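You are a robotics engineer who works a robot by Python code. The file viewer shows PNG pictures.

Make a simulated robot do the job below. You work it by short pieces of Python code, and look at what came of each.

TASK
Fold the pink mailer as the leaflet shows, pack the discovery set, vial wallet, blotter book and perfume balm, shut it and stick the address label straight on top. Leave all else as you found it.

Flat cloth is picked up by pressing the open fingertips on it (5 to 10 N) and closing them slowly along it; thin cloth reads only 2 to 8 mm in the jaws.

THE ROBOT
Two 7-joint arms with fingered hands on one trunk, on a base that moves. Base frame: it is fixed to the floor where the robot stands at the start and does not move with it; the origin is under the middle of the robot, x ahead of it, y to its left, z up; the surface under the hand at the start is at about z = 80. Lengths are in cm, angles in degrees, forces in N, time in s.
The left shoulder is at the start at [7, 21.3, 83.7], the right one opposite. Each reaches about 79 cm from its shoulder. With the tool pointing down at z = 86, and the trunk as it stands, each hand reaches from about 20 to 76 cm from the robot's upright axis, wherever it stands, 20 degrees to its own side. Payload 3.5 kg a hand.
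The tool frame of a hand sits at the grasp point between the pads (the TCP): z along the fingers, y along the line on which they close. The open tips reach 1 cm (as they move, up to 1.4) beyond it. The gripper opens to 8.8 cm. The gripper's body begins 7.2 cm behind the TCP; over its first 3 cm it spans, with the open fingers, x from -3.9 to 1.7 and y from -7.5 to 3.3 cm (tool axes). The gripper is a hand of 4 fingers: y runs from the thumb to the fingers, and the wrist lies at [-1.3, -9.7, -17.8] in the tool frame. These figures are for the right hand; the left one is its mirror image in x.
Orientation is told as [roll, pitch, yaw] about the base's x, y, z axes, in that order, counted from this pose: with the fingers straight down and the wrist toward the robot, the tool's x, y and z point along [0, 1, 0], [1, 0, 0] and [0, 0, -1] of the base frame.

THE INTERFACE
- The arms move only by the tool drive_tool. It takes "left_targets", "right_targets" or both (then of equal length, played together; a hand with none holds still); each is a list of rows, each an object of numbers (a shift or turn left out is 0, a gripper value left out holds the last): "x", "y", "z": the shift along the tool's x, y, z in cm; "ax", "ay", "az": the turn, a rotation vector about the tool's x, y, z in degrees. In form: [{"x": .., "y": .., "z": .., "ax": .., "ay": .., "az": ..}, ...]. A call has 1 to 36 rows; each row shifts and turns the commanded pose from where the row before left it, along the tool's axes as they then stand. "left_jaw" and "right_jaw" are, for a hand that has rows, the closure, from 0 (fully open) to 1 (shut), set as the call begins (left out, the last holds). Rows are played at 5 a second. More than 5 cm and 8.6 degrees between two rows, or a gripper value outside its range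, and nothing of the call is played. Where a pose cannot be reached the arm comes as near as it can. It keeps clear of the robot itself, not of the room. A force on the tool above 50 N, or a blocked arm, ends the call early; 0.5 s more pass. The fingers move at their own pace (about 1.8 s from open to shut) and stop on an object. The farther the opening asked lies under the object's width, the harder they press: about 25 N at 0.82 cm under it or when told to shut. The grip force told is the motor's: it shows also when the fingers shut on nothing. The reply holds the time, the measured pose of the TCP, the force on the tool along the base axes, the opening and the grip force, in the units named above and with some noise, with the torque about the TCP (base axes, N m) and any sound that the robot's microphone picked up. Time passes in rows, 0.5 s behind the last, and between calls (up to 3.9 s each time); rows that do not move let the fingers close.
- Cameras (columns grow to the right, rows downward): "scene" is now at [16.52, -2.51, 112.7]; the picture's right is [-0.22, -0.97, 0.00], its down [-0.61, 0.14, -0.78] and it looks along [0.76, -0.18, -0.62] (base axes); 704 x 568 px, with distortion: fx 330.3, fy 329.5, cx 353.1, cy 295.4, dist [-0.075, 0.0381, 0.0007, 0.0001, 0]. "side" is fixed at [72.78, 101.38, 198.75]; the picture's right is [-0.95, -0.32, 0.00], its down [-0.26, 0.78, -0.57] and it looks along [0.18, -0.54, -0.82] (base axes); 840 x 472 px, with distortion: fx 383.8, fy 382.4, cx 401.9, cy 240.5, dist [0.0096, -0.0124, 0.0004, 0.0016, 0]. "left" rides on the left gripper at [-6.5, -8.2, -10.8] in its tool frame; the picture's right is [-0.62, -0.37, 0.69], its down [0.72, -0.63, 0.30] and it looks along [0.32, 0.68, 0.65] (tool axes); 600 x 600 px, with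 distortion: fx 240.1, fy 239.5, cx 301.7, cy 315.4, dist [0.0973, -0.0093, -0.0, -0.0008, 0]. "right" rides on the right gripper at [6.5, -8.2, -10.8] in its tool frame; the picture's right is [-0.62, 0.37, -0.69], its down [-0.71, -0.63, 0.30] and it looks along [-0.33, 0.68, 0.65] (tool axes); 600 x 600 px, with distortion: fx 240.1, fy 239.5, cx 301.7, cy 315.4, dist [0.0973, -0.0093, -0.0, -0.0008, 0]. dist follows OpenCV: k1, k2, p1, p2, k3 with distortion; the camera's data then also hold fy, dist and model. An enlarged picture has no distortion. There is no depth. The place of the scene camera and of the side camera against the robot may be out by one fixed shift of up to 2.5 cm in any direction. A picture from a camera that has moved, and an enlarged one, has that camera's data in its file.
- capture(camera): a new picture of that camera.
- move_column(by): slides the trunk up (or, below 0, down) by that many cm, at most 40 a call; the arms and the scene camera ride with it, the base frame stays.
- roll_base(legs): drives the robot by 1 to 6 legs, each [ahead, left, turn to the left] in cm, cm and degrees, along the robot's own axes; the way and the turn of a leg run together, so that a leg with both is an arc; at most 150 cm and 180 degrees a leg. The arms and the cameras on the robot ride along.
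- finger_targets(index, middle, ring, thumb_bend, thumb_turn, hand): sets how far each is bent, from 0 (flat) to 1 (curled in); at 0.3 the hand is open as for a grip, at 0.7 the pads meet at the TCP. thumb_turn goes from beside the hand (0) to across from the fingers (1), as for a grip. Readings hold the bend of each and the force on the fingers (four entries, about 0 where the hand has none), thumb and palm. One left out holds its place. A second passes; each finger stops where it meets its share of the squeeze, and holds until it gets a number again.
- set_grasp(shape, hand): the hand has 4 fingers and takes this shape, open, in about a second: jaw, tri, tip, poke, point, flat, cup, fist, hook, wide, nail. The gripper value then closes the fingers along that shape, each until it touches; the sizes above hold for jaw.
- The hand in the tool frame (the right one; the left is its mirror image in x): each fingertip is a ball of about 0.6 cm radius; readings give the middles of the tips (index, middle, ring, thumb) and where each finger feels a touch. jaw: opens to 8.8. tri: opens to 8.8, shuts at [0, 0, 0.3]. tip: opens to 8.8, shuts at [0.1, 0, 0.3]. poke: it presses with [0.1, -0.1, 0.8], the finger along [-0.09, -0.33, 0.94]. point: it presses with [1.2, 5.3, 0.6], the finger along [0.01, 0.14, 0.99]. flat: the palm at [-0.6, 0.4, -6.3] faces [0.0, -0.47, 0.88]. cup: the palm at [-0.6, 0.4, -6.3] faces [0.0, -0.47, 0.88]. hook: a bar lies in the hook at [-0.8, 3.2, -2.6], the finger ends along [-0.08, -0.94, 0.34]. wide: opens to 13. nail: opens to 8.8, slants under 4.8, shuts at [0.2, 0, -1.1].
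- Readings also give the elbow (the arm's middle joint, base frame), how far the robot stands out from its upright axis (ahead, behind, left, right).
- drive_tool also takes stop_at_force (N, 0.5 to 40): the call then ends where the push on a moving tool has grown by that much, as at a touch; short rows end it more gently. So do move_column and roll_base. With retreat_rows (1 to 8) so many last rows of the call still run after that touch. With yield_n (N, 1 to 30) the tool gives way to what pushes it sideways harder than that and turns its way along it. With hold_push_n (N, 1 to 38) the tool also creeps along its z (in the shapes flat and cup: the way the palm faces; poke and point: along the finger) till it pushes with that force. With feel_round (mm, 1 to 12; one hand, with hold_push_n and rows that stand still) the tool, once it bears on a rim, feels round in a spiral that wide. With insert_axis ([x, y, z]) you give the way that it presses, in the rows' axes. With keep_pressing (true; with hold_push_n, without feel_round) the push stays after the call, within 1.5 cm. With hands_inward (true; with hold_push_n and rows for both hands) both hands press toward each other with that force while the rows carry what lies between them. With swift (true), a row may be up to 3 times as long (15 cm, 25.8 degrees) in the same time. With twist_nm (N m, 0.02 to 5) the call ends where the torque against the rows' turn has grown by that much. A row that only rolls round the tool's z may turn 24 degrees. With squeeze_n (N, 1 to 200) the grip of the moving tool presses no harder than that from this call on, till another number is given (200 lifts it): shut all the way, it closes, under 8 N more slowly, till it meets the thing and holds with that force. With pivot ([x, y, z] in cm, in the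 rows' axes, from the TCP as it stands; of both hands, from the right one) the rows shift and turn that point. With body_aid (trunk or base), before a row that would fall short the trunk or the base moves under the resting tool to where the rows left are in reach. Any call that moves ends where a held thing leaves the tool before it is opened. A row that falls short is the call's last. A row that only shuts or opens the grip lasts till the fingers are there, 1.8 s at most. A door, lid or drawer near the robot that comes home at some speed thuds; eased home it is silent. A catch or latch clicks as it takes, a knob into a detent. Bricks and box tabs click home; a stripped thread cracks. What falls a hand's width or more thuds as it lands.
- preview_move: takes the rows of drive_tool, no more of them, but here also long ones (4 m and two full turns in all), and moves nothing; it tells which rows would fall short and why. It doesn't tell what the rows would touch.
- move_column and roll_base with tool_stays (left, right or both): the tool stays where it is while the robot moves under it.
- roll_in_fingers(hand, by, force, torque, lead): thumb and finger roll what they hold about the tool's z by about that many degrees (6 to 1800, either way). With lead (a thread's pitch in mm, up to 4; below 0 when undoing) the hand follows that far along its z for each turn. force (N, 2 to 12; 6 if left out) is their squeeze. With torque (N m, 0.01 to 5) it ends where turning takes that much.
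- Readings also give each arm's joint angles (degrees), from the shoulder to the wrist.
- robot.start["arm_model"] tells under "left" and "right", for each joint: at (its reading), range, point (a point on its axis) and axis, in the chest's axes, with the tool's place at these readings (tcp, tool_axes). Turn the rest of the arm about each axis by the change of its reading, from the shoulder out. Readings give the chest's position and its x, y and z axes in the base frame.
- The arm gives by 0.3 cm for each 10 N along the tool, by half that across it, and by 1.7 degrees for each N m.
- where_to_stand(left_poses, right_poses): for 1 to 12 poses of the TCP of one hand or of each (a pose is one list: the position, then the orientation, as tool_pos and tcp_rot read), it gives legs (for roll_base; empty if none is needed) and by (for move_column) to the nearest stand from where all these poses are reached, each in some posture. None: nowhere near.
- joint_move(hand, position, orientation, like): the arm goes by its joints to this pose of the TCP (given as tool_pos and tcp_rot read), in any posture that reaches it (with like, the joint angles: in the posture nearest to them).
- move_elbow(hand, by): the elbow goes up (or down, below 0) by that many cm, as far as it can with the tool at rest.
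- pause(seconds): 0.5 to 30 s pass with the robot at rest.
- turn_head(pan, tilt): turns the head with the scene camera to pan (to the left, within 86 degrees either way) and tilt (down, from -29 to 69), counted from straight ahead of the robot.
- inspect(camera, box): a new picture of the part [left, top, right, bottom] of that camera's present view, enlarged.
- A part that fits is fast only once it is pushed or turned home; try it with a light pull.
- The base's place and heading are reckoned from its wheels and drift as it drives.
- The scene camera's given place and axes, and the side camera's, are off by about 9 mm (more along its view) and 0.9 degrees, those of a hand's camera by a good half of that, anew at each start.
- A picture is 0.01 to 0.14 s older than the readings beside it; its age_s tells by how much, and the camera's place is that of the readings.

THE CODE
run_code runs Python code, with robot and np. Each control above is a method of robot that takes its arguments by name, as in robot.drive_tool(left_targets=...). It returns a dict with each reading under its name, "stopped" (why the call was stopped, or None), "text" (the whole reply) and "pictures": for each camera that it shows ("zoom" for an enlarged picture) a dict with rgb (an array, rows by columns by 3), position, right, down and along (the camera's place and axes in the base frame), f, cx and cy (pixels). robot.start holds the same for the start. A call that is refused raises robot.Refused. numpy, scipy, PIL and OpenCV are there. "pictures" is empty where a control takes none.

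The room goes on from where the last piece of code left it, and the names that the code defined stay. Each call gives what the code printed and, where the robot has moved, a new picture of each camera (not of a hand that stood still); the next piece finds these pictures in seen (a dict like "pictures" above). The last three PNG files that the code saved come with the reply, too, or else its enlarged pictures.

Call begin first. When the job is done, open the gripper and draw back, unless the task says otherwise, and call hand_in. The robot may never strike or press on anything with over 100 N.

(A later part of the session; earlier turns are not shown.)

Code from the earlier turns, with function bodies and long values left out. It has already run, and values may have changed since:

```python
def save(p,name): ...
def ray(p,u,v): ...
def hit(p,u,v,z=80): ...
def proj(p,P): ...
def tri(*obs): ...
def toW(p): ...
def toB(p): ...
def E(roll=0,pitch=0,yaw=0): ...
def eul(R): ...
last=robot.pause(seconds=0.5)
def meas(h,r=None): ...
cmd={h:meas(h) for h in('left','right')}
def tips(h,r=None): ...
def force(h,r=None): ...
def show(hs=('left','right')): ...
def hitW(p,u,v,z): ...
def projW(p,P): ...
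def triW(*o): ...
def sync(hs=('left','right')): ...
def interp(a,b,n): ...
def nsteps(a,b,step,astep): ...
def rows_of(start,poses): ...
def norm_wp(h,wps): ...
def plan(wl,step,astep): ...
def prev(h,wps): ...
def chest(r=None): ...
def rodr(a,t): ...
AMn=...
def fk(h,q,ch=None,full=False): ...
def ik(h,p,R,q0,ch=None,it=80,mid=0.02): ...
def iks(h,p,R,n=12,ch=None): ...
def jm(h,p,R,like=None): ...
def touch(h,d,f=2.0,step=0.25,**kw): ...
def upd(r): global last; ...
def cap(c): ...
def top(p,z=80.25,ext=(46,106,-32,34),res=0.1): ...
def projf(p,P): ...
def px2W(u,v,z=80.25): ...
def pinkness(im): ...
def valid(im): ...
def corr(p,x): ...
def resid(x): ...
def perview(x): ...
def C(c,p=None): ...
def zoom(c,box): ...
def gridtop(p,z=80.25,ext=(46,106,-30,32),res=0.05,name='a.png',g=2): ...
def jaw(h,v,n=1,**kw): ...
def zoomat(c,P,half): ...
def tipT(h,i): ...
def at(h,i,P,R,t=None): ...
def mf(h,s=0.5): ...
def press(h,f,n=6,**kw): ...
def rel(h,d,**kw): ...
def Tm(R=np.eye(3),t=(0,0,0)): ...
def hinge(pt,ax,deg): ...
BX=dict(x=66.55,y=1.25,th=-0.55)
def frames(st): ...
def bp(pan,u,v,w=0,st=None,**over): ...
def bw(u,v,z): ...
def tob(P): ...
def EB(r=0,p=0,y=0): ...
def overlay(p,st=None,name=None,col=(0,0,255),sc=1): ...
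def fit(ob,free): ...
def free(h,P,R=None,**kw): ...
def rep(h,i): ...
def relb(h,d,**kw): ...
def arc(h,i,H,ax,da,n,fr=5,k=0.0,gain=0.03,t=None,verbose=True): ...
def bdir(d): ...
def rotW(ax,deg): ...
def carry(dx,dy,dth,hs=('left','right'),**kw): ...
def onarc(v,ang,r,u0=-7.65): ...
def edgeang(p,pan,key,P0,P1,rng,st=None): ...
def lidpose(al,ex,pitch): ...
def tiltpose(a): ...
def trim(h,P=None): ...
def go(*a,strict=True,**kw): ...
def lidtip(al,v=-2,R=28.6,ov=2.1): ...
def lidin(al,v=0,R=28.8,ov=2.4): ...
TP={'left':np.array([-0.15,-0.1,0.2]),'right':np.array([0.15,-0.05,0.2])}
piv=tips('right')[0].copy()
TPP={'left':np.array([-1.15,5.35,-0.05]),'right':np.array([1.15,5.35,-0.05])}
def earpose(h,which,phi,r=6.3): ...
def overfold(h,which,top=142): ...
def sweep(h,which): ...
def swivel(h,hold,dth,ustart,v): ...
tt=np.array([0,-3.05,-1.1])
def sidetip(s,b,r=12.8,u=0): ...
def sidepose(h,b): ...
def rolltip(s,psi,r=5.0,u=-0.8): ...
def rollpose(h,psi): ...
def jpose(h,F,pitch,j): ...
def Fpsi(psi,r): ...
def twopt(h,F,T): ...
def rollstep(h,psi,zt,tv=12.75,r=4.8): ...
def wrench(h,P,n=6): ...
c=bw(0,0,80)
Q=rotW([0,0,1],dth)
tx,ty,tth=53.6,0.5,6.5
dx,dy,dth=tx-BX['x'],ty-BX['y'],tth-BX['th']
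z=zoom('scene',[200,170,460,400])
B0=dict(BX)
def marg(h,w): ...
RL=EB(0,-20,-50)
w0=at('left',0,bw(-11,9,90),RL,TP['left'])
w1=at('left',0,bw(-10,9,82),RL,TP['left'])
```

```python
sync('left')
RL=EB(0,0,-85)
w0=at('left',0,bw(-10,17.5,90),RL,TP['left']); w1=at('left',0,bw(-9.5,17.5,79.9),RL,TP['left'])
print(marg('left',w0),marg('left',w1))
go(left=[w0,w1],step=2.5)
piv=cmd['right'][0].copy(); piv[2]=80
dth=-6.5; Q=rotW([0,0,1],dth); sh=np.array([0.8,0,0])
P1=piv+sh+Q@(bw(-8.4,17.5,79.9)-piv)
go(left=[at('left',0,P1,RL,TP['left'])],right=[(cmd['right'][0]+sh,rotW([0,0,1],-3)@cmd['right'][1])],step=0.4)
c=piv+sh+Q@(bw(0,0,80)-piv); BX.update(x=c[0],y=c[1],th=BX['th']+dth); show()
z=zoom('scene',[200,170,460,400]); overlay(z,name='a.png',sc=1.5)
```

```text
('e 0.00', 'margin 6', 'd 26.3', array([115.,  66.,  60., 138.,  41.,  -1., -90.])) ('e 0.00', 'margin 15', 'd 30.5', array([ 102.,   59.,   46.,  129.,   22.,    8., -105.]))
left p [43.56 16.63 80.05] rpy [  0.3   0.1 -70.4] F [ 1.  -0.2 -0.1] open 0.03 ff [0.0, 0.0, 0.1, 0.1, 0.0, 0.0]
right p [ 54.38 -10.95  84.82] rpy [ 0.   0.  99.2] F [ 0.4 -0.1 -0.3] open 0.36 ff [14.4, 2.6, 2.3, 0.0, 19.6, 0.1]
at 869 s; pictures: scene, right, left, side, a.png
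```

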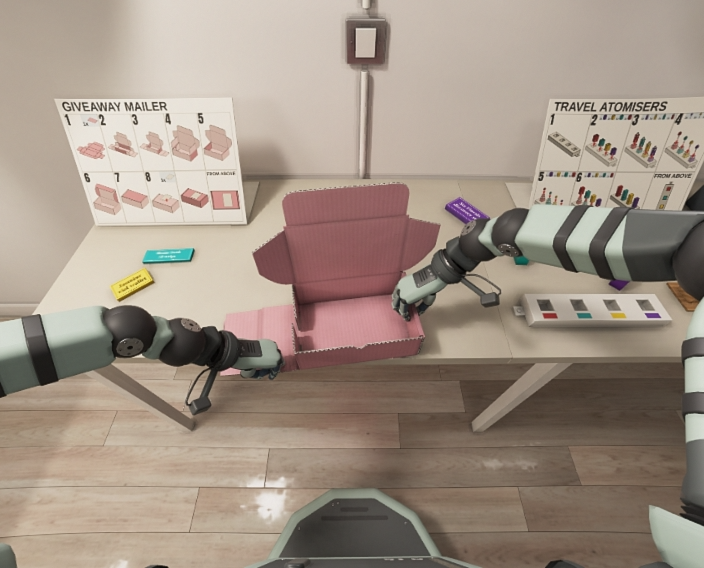

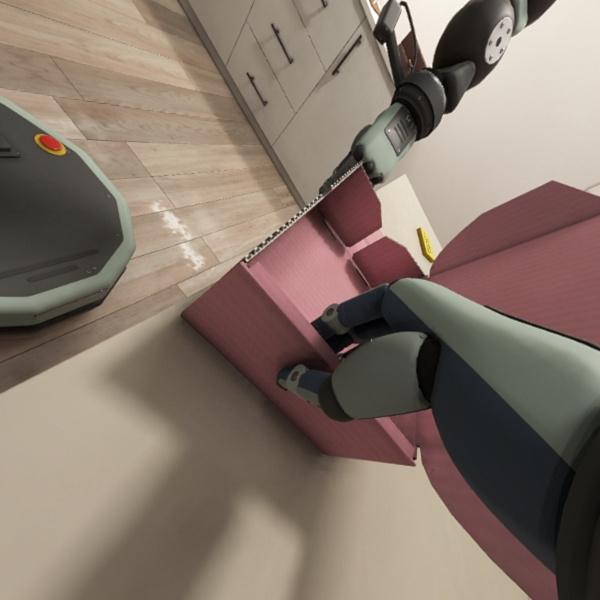

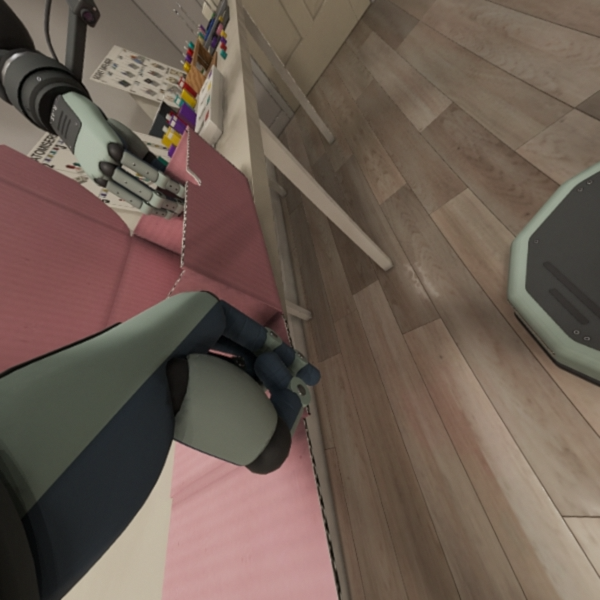

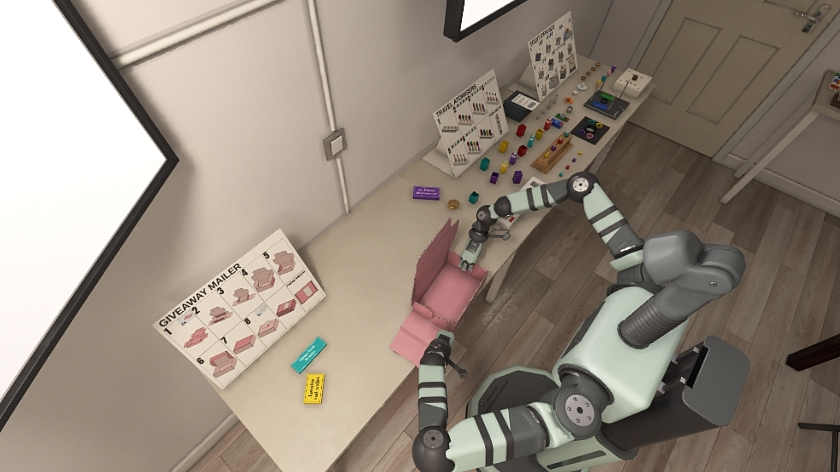

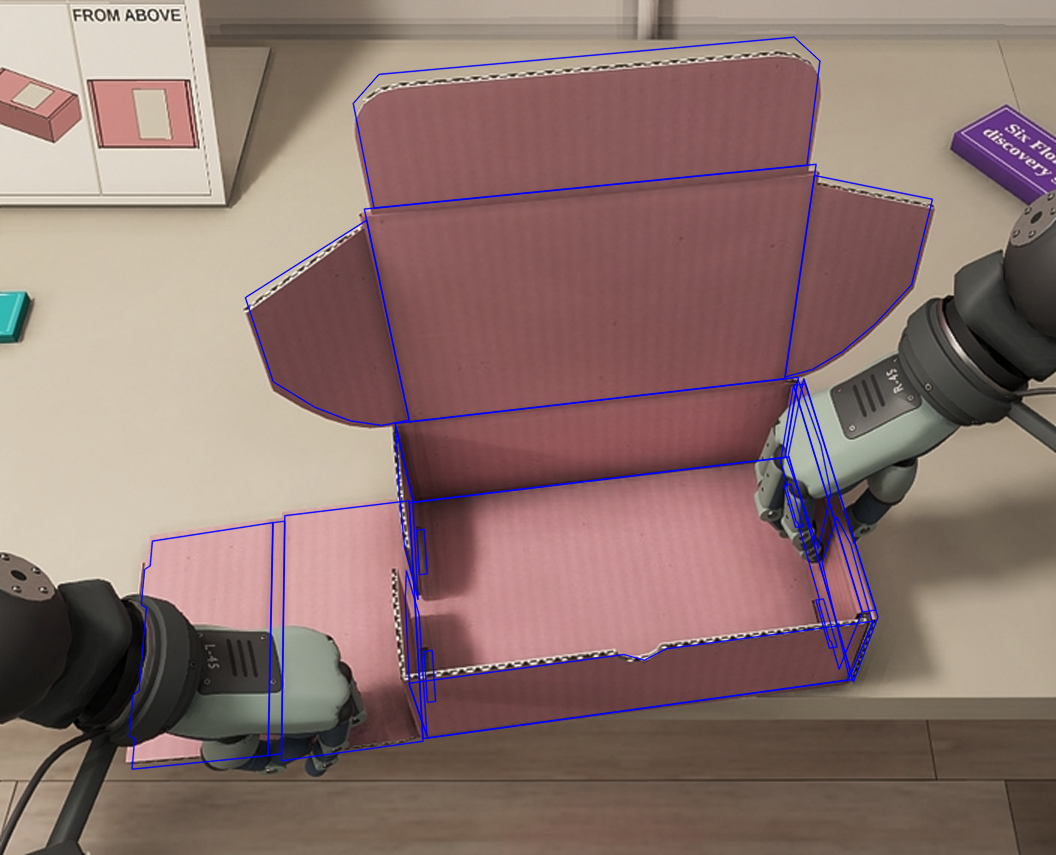

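```python
print(BX)
jaw('right',0.62,n=5); sync('right')
rel('right',[0,0,9],step=1.5,quiet=True)
upd(robot.set_grasp(shape='poke',hand='right')); upd(robot.pause(seconds=1))
RRh=EB(0,0,72)
w=at('right',0,bw(2.3,-1.5,81.5),RRh,TP['right']); print(marg('right',w))
go(right=[(w[0]+[-1,0,12],RRh),(w[0]+[-1,0,4],RRh),w],step=2)
touch('right',[0,0,-1.2],f=2.5); press('right',18,8); show()
z=zoom('scene',[200,170,460,400]); overlay(z,name='a.png',sc=1.5)
```

```text
{'x': np.float64(54.00773623332166), 'y': np.float64(0.36480455739218165), 'th': 8.05, 'front': 87.92, 'back': 87, 'lid': -1, 'dustL': 18.28, 'tuck': -2.16, 'beL': 90, 'feL': 90, 'feR': 88, 'beR': 88, 'sideR': 90, 'brR': 90, 'inR': 90}
('e 0.00', 'margin 37', 'd 48.6', array([104.,  14.,  41.,  81.,   7., -22., -86.]))
STOPPED: stopped in row 5 (right hand): the force on the tool changed by as much as was asked; the 
left p [43.36 16.68 80.05] rpy [  0.3   0.  -70.4] F [ 0.2 -0.8 -0.2] open 0.03 ff [0.1, 0.1, 0.0, 0.0, 0.1, 0.0]
right p [56.66 -0.7  81.22] rpy [-0.1 -0.8 79.8] F [-3.1  3.4 19.2] open 0.0 ff [18.0, 0.0, 0.0, 0.2, 0.1, 0.0]
at 882 s; pictures: scene, right, side, a.png
```

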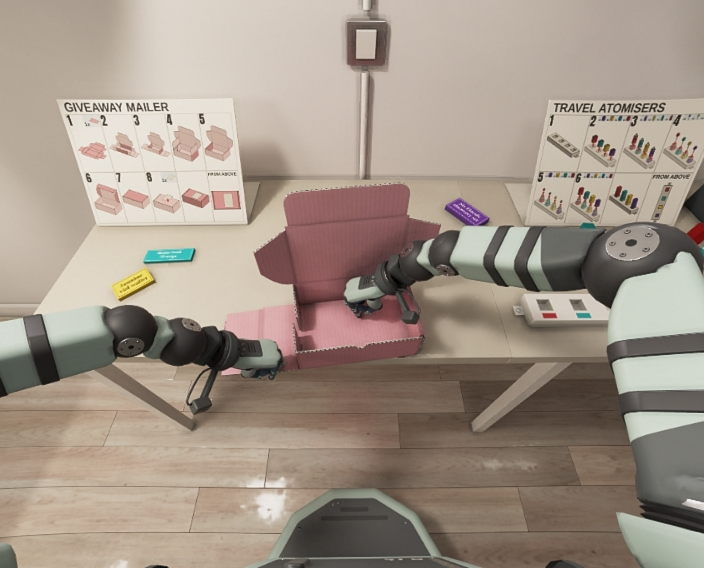

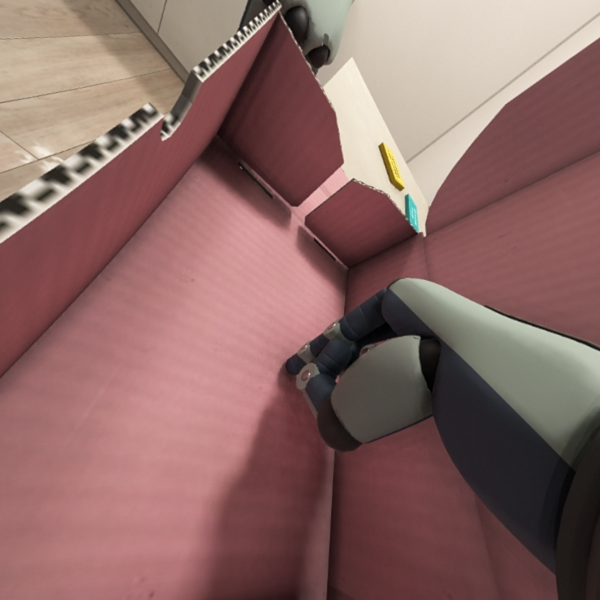

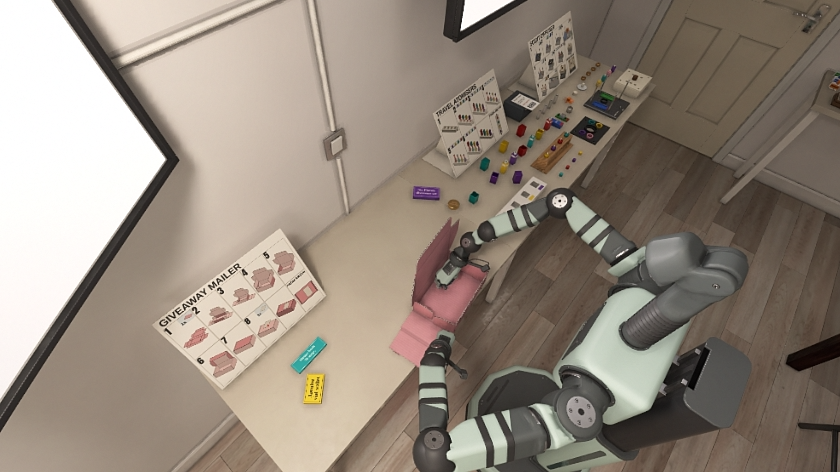

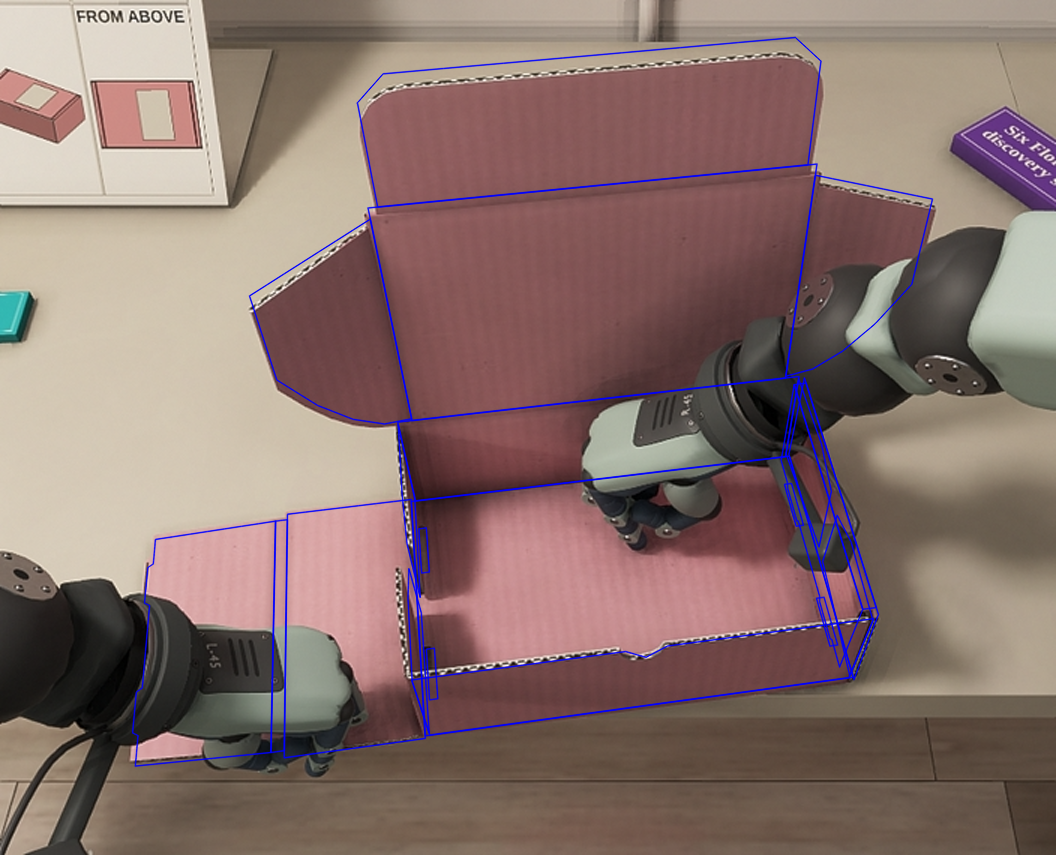

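```python
BX.update(back=88,lid=-0.5)
go(left=[cmd['left'][0]+[-2,0,0],(bw(-8,22,92),EB(0,-15,-75))],step=2.5,quiet=True)
upd(robot.set_grasp(shape='point',hand='left')); upd(robot.pause(seconds=0.6))
RL=EB(0,-45,-58)
f0=bp('dustL',22.3,16); print('flap pt',tob(f0))
w=[at('left',0,bw(u,16,94.6),RL,TPP['left']) for u in(1.5,5.0)]
print(marg('left',w[0]),marg('left',w[1]))
go(left=w,step=2)
for u in (6,7,8,9,9.6):
    r=go(left=[at('left',0,bw(u,16,94.6),RL,TPP['left'])],step=0.5,hold=2,quiet=True); rep('left',0)
z=zoom('scene',[200,170,460,400]); overlay(z,name='a.png',sc=1.5)
go(left=[at('left',0,bw(2,17,94.6),RL,TPP['left'])],step=1.5,hold=2,quiet=True)
z=zoom('scene',[200,170,460,400]); overlay(z,name='b.png',sc=1.5)
```

```text
flap pt [ 6.58 15.74 94.91]
('e 0.00', 'margin 31', 'd 37.2', array([  97.,   74.,   42.,  113.,  -28.,  -14., -106.])) ('e 0.00', 'margin 40', 'd 40.2', array([  97.,   68.,   42.,  104.,  -31.,  -16., -100.]))
F [ 0.2 -0.2  0.4] tip [ 5.96 15.92 94.59] ff [0.4, 0.0, 0.1, 0.1, 0.1, 0.0] | other F [-3.6 -1.8 19.7]
F [-0.9  0.5 -0.7] tip [ 6.84 15.97 94.61] ff [0.5, 0.0, 0.0, 0.0, 0.0, 0.0] | other F [-3.2 -1.7 18.7]
F [-1.  -0.5 -0.4] tip [ 7.87 16.06 94.41] ff [0.6, 0.0, 0.1, 0.0, 0.1, 0.0] | other F [-3.8 -1.  18.8]
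F [-2.1  0.1 -0.8] tip [ 8.95 15.93 94.41] ff [1.0, 0.0, 0.2, 0.1, 0.0, 0.0] | other F [-4.2 -1.7 18.6]
F [-0.3 -0.2 -0.1] tip [ 9.54 15.88 94.48] ff [1.3, 0.0, 0.0, 0.1, 0.0, 0.0] | other F [-2.8 -3.1 18.9]
at 896 s; pictures: scene, left, side, a.png, b.png
```

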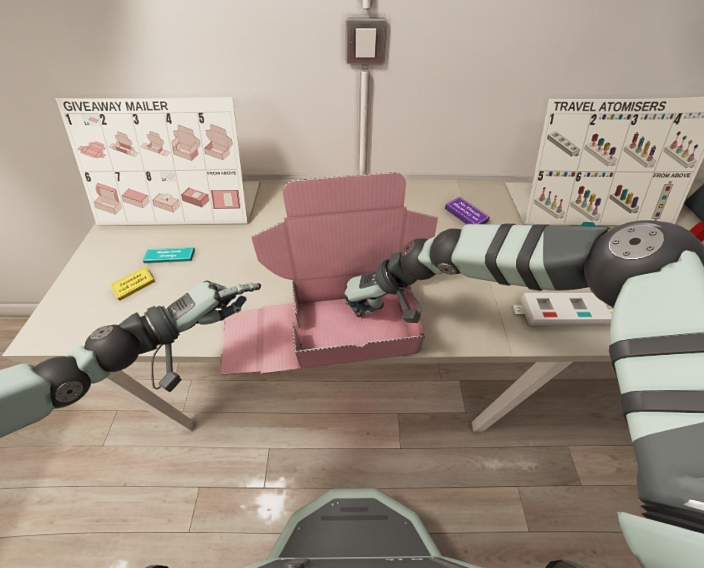

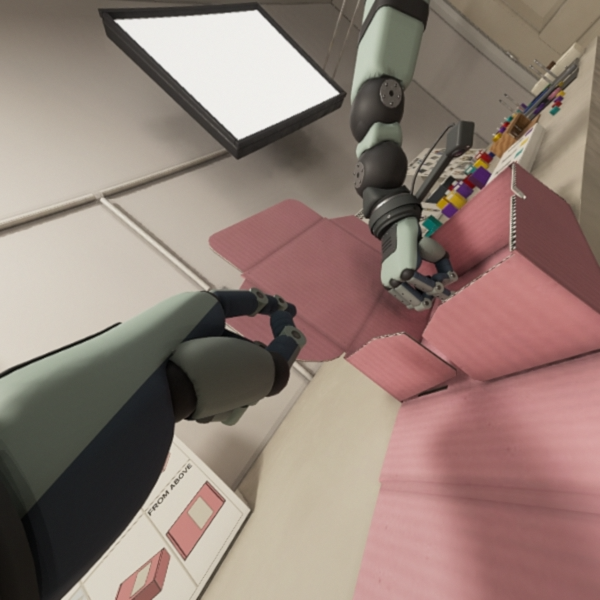

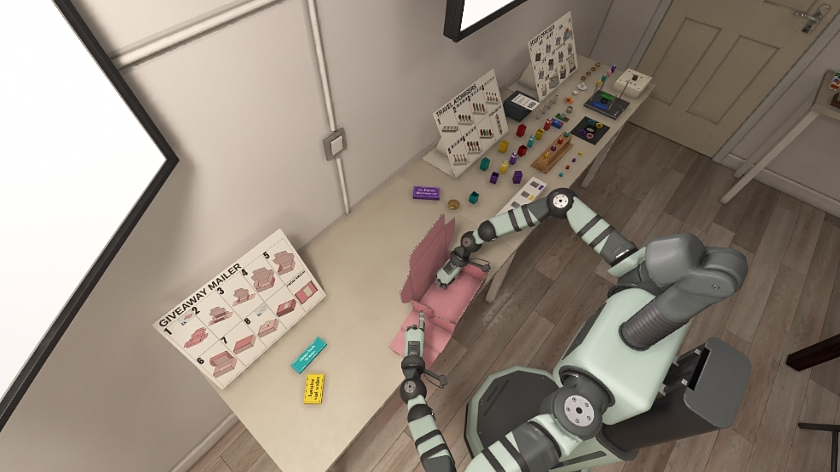

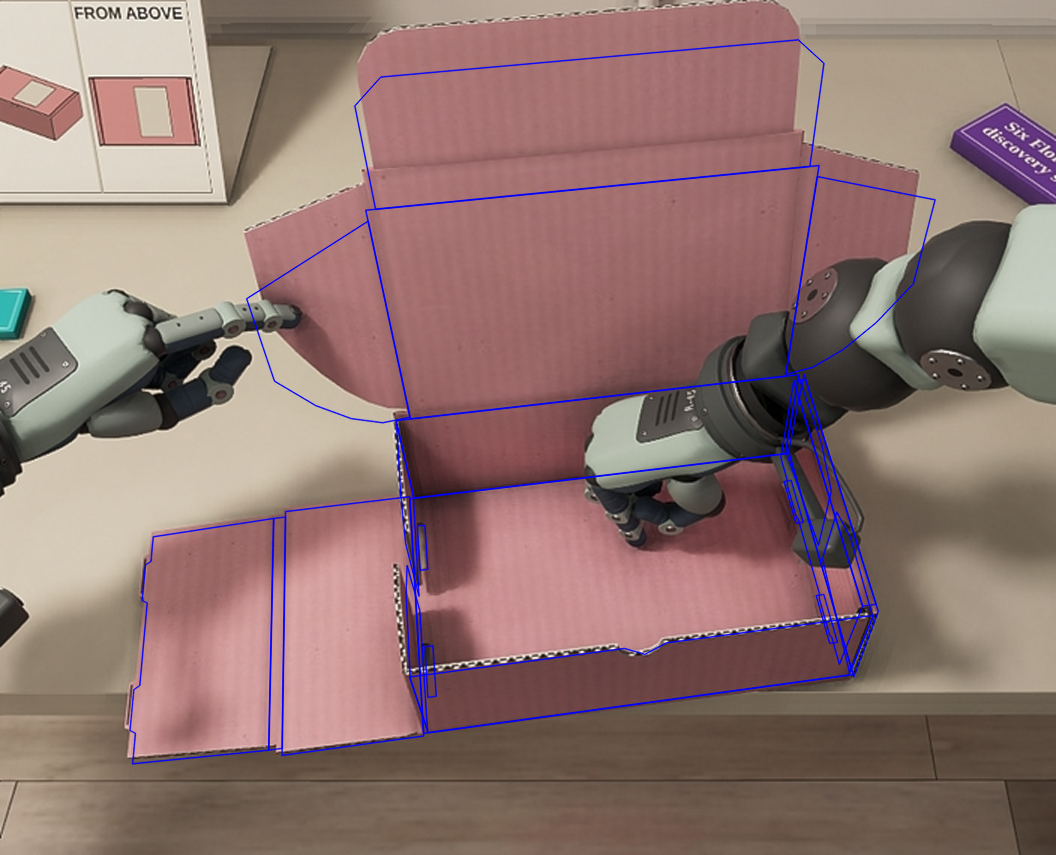

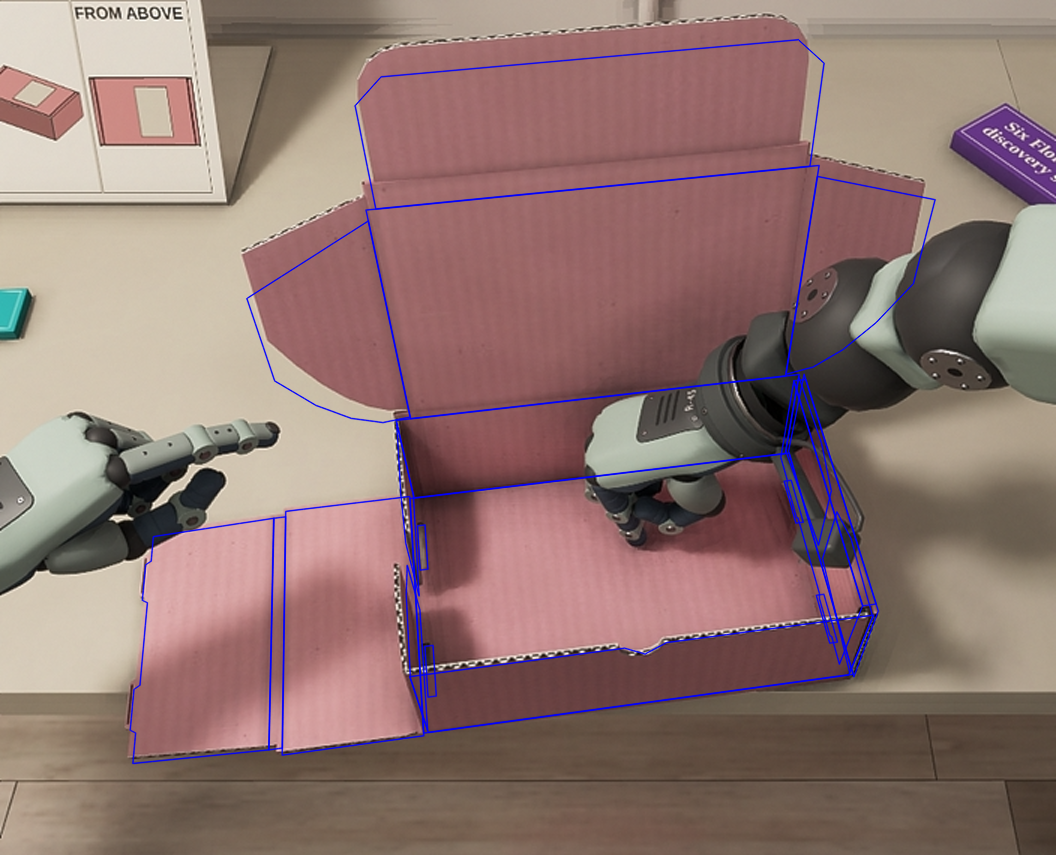

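```python
fit([(z,'lid',29.85,10.75,(363/1.5,182/1.5)),(z,'lid',29.85,-10.75,(810/1.5,141/1.5)),(z,'dustL',27,17.1,(242/1.5,252/1.5)),(z,'dustR',27,-17.1,(924/1.5,180/1.5))],['lid','dustL','dustR'])
RH=EB(0,-25,-40)
go(left=[(bw(-9,23,90),RH)],step=2.5,quiet=True)
upd(robot.set_grasp(shape='nail',hand='left')); jaw('left',0.45,n=5); upd(robot.finger_targets(index=0.95,hand='left')); upd(robot.pause(seconds=0.5))
print(last['left_fingertips'])
t3=tipT('left',3)
go(left=[at('left',3,bw(-10.5,22.3,85),RH),at('left',3,bw(-10,22.3,78.7),RH)],step=1.5,stop_at_force=3); rep('left',3)
go(left=[at('left',3,bw(-6.3,22.3,78.8),RH)],step=0.5,stop_at_force=3); rep('left',3)
print([tob(t) for t in tips('left')])
```

```text
{'lid': -8.49, 'dustL': 3.06, 'dustR': 0.16} res [ 0.1   0.08 -0.13 -0.01  0.04  0.   -0.    0.  ]
[[-0.37, -0.86, -3.56], [0.68, -0.29, -4.0], [2.1, -0.61, -4.65], [-0.03, -3.13, -1.02]]
F [ 0.2  0.5 -0.2] tip [-9.8  22.1  78.82] ff [0.0, 0.0, 0.0, 0.1, 0.1, 0.0] | other F [-5.3 -1.2 18.9]
F [-1.8  0.2  0. ] tip [-6.24 22.07 79.02] ff [0.0, 0.0, 0.0, 0.1, 1.5, 0.0] | other F [-2.8 -2.6 19.1]
[array([-6.1 , 21.5 , 82.63]), array([-4.7 , 21.84, 82.89]), array([-4.22, 23.28, 83.36]), array([-6.24, 22.07, 79.02])]
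at 910 s; pictures: scene, left, side
```

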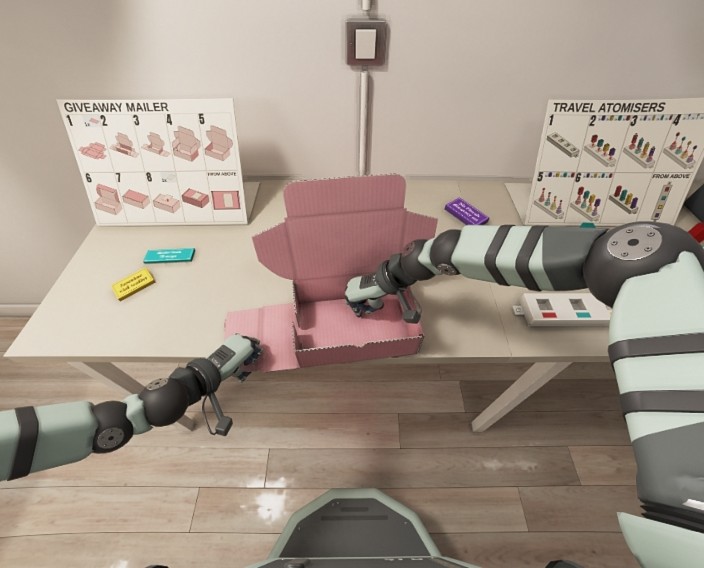

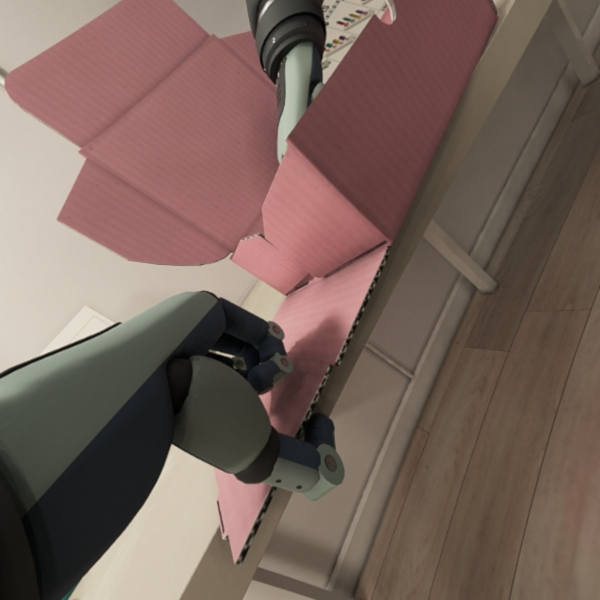

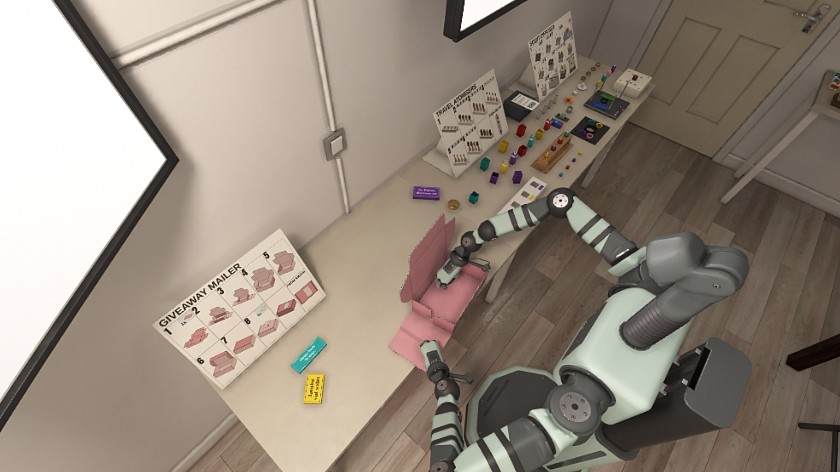

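```python
HS=bw(0,11.8,80.1); axs=bdir([1,0,0]); p,R=cmd['left']; t3=tipT('left',3); P=p+R@t3
for k in (0,0.3,0.5,0.7):
    for a in (35,77):
        P2=HS+rodr(axs,np.radians(a))@(P-HS); R2=rodr(axs,np.radians(a*k))@R; w=(P2-R2@t3,R2)
        b=np.radians(a-1); n=np.array([0,-np.sin(b),np.cos(b)])
        d=[(tob(w[0]+R2@tipT('left',i))-[0,11.8,80.1])@n for i in range(4)]
        print(k,a,marg('left',w),np.round(d,1),tob(w[0]+R2@np.array([1.3,-9.7,-17.8])))
```

```text
0 35 ('e 0.00', 'margin 13', 'd 29.8', array([  96.,   74.,   44.,  131.,  -13.,   24., -105.])) [ 2.2  2.2  1.8 -1.1] [-15.44  30.55  97.43]
0 77 ('e 0.00', 'margin 8', 'd 27.4', array([101.,  66.,  52., 136.,  -0.,  37., -90.])) [ 0.3  0.1 -1.2 -1.1] [-15.44  24.87 102.36]
0.3 35 ('e 0.00', 'margin 11', 'd 28.8', array([  99.,   70.,   46.,  133.,   -1.,   35., -102.])) [ 2.4  2.5  2.4 -1.1] [-15.44  28.13  98.95]
0.3 77 ('e 0.00', 'margin 8', 'd 27.4', array([115.,  42.,  52., 136.,  40.,  45., -55.])) [ 1.5  1.4  0.5 -1.1] [-15.44  19.24 105.09]
0.5 35 ('e 0.00', 'margin 10', 'd 28.5', array([101.,  66.,  48., 134.,   9.,  41., -97.])) [ 2.5  2.7  2.7 -1.1] [-15.44  26.38  99.71]
0.5 77 ('e 0.00', 'margin 12', 'd 28.8', array([125.,  18.,  45., 132.,  52.,  38., -33.])) [ 2.1  2.1  1.6 -1.1] [-15.44  15.09 105.57]
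0.7 35 ('e 0.00', 'margin 10', 'd 28.3', array([104.,  60.,  49., 134.,  20.,  46., -88.])) [ 2.6  2.8  3.  -1.1] [-15.44  24.55 100.25]
0.7 77 ('e 0.00', 'margin 18', 'd 30.9', array([126.,   1.,  44., 126.,  61.,  27., -26.])) [ 2.5  2.6  2.5 -1.1] [-15.44  10.95 104.93]
at 910 s; pictures: none, as the robot has not moved
```

```python
arc('left',3,HS,axs,7,7,fr=None,k=0.35)
z=zoom('scene',[200,170,460,400]); overlay(z,{**BX,'sideL':46},name='a.png',sc=1.5)
```

```text
tip [-6.47 22.07 80.29] r 10.27 Fr -1.5 Ft -1.3 oth [-1.9 -1.  19. ]
tip [-6.31 22.2  81.59] r 10.51 Fr -1.6 Ft -1.4 oth [-2.1 -2.2 18.2]
tip [-6.3  21.9  82.54] r 10.39 Fr -0.5 Ft -1.7 oth [-2.5 -0.2 19.2]
tip [-6.23 21.64 83.73] r 10.49 Fr -0.7 Ft -0.8 oth [-2.5 -1.5 19. ]
tip [-6.34 21.03 85.02] r 10.46 Fr -0.7 Ft -1.2 oth [-2.4 -1.7 19.4]
tip [-6.39 20.24 86.03] r 10.32 Fr -1.0 Ft -1.4 oth [-2.5 -1.3 19.5]
tip [-6.44 19.62 87.14] r 10.52 Fr -0.9 Ft -0.1 oth [-2.5  0.1 19.7]
at 918 s; pictures: scene, left, side, a.png
```

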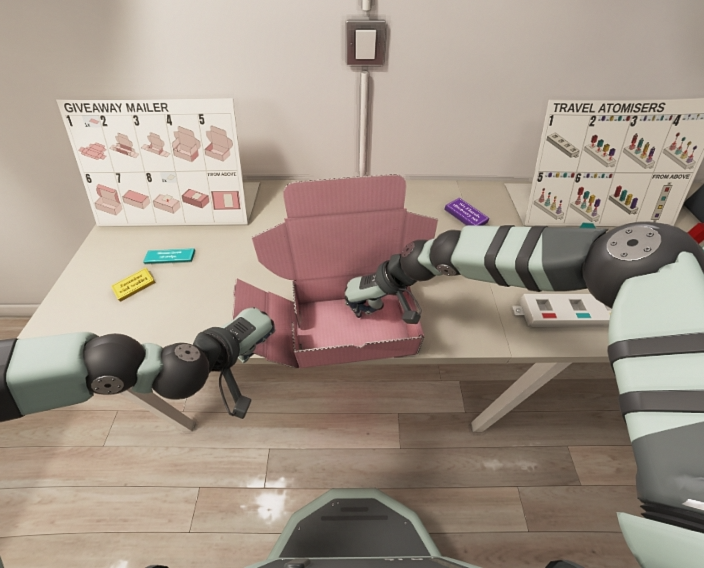

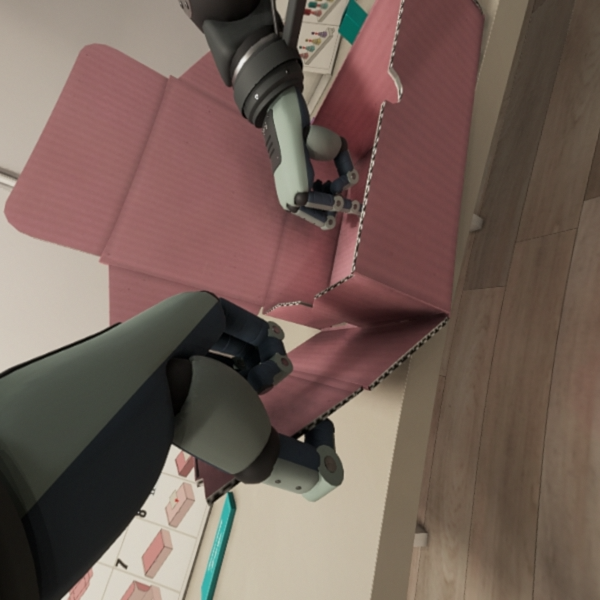

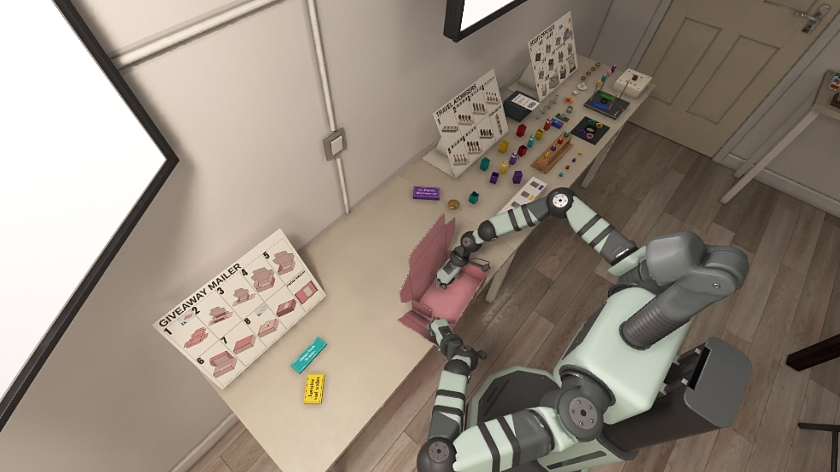

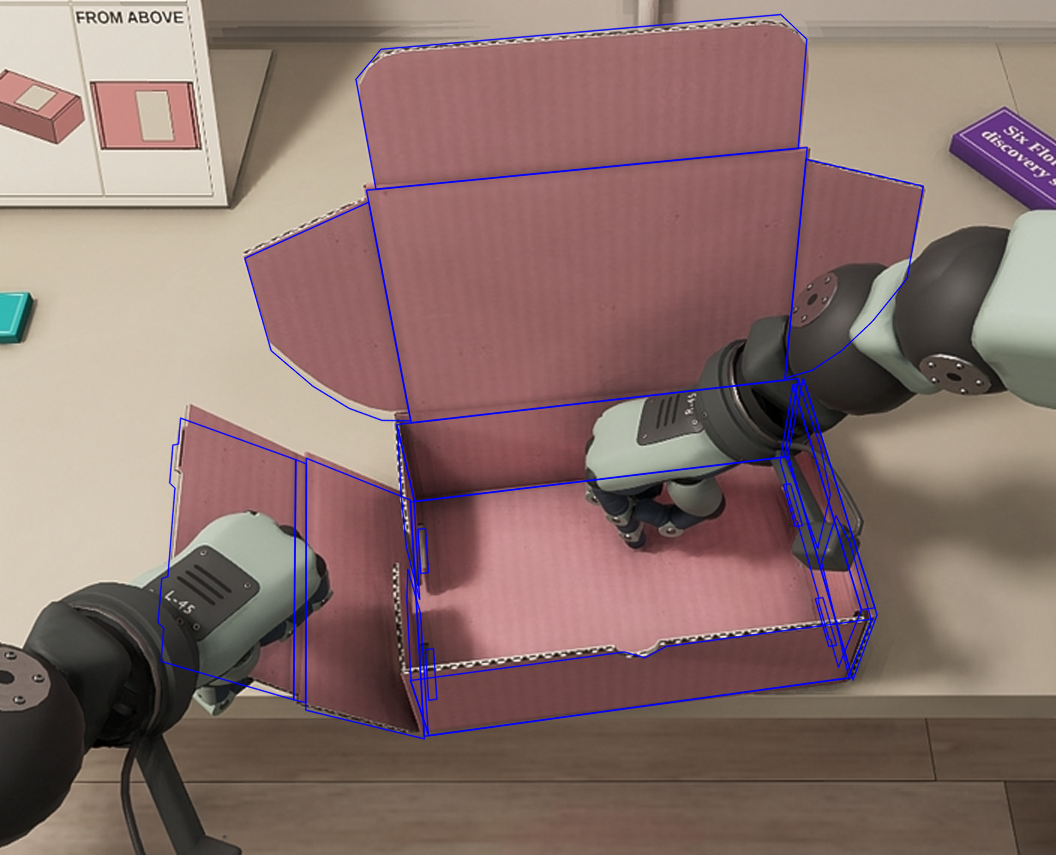

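```python
arc('left',3,HS,axs,7,4,fr=None,k=0.35)
z=zoom('scene',[200,170,460,400]); overlay(z,{**BX,'sideL':77},name='a.png',sc=1.5)
arc('left',3,HS,axs,-11,3,fr=None,k=0.35)
relb('left',[-4,0.5,0],step=0.8); show()
z=zoom('scene',[200,170,460,400]); overlay(z,{**BX,'sideL':46},name='b.png',sc=1.5)
```

```text
tip [-6.43 18.74 87.93] r 10.46 Fr -0.5 Ft -1.9 oth [-2.7 -1.6 18.6]
tip [-6.32 17.71 88.71] r 10.44 Fr -1.2 Ft -1.5 oth [-2.  -0.8 18.5]
tip [-6.55 16.49 89.33] r 10.35 Fr -0.8 Ft -2.1 oth [-1.4 -0.8 18.7]
tip [-6.29 15.31 89.94] r 10.45 Fr -1.0 Ft -1.4 oth [-1.5  0.7 16.9]
tip [-6.25 17.03 89.22] r 10.51 Fr 0.2 Ft -0.8 oth [-0.9  0.4 17.6]
tip [-6.3  18.74 88.11] r 10.60 Fr -0.4 Ft 0.1 oth [-1.9 -0.4 17.6]
tip [-6.09 20.07 86.4 ] r 10.40 Fr 0.3 Ft 0.1 oth [-2.2 -1.2 18.5]
left p [43.75 17.53 86.35] rpy [ 12.9 -15.  -36.1] F [-0.7 -0.4  0.1] open 2.2 ff [0.0, 0.0, 0.0, 0.0, 0.0, 0.1]
right p [56.88 -1.   81.19] rpy [-0.3 -0.8 79.8] F [-1.7 -1.2 17.4] open 0.0 ff [17.9, 0.0, 0.1, 0.0, 0.0, 0.1]
at 929 s; pictures: scene, left, side, a.png, b.png
```

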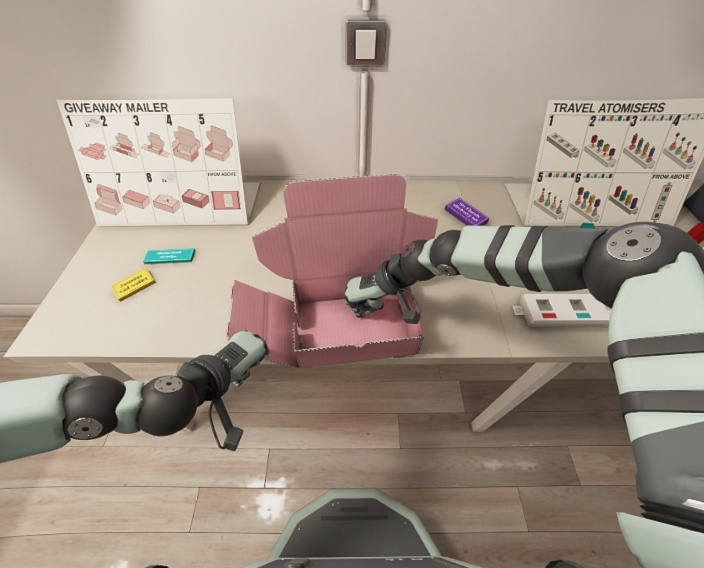

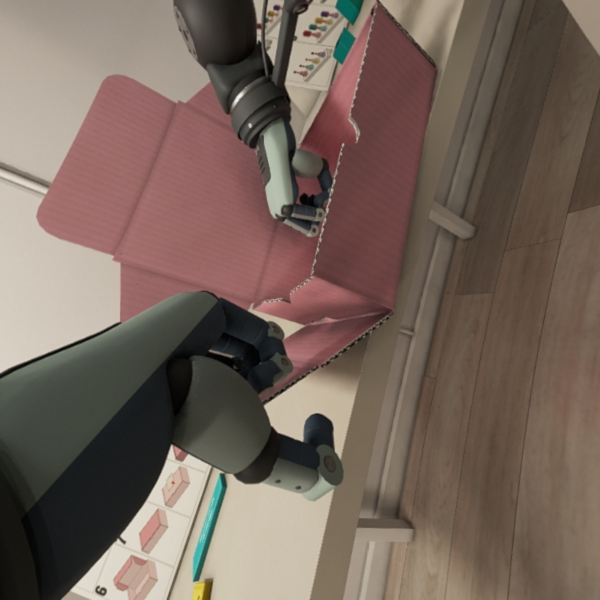

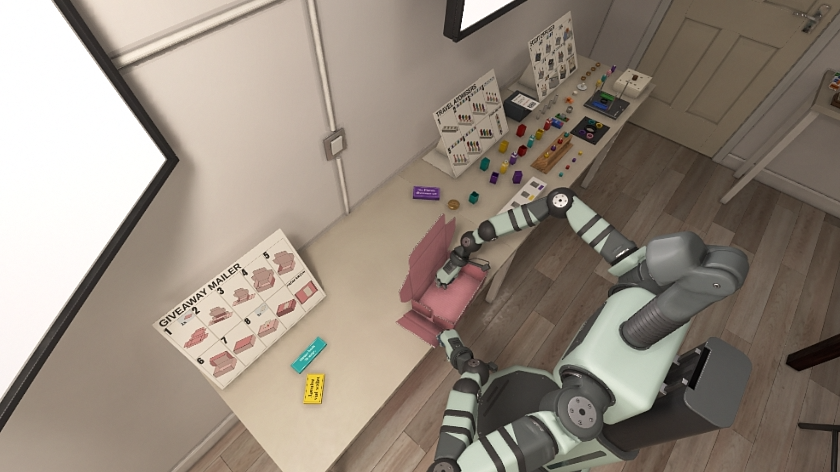

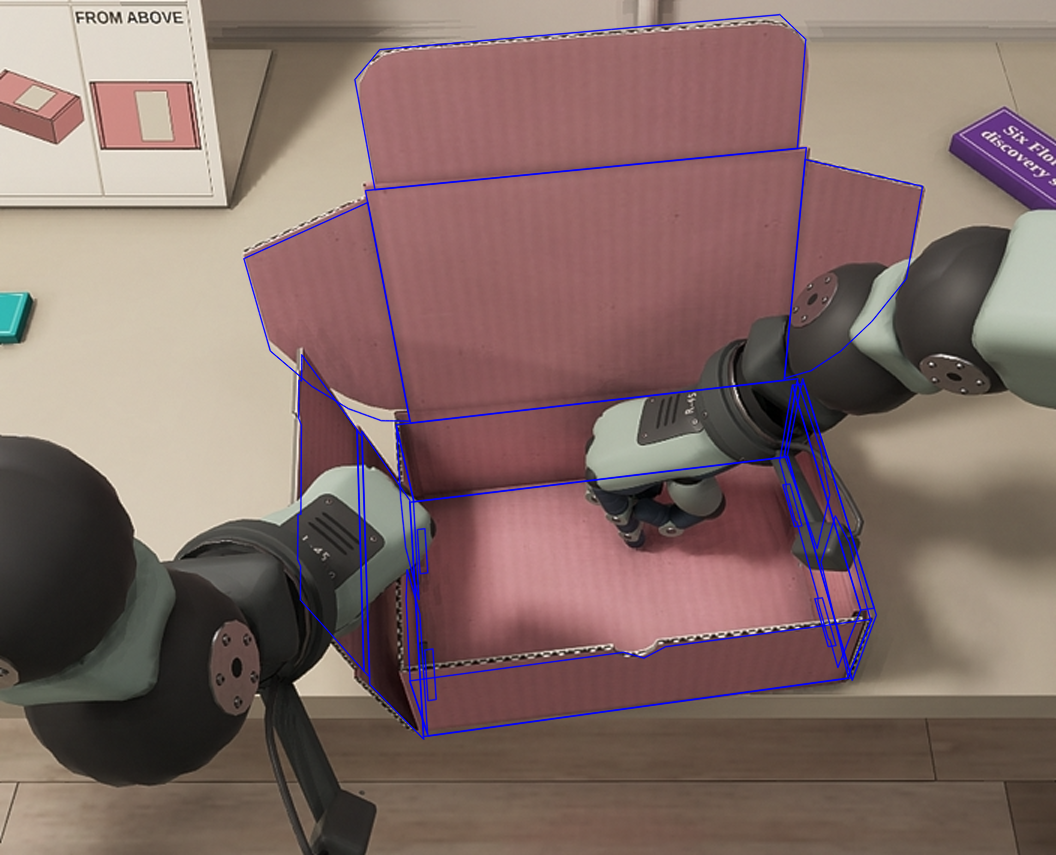

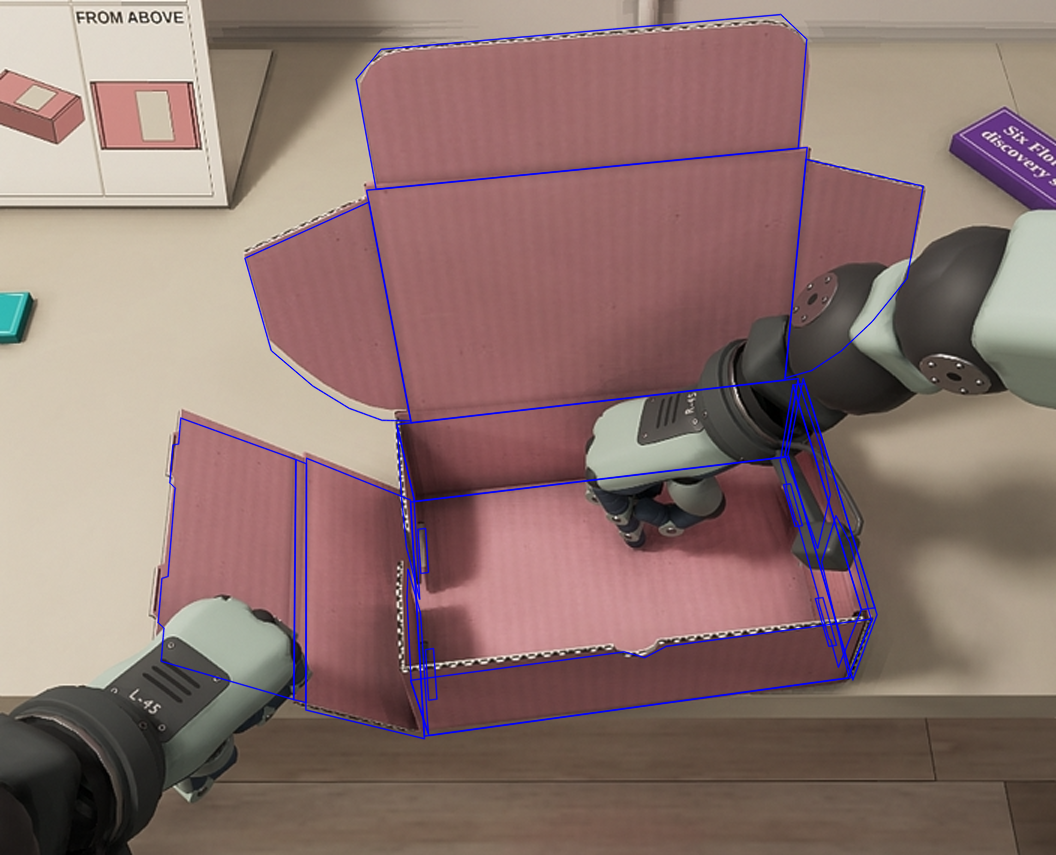

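```python
BX['sideL']=46
w=sidepose('left',24); print(tob(w[0]),marg('left',w))
go(left=[(bw(-12,27,88),EB(0,-18,-55)),(bw(-8,34,90),EB(0,-18,-80))],step=2.5,quiet=True)
upd(robot.set_grasp(shape='point',hand='left')); upd(robot.pause(seconds=0.8))
go(left=[(w[0]+bdir([0,4,0])+[0,0,0.5],w[1]),w],step=1.5,stop_at_force=3); rep('left',0)
z=zoom('scene',[260,280,440,390]); overlay(z,name='a.png',sc=1.5)
zr=zoom('right',[130,0,450,300]); overlay(zr,name='b.png',sc=1.5)
```

```text
[ 0.08 30.2  83.49] ('e 0.00', 'margin 55', 'd 47.4', array([ 113.,   53.,   10.,   83.,  -29.,  -50., -101.]))
F [-0.5 -0.4 -0.7] tip [-1.01 25.03 85.16] ff [0.0, 0.0, 0.0, 0.0, 0.1, 0.0] | other F [-1.7 -1.3 19.5]
at 940 s; pictures: scene, left, side, a.png, b.png
```

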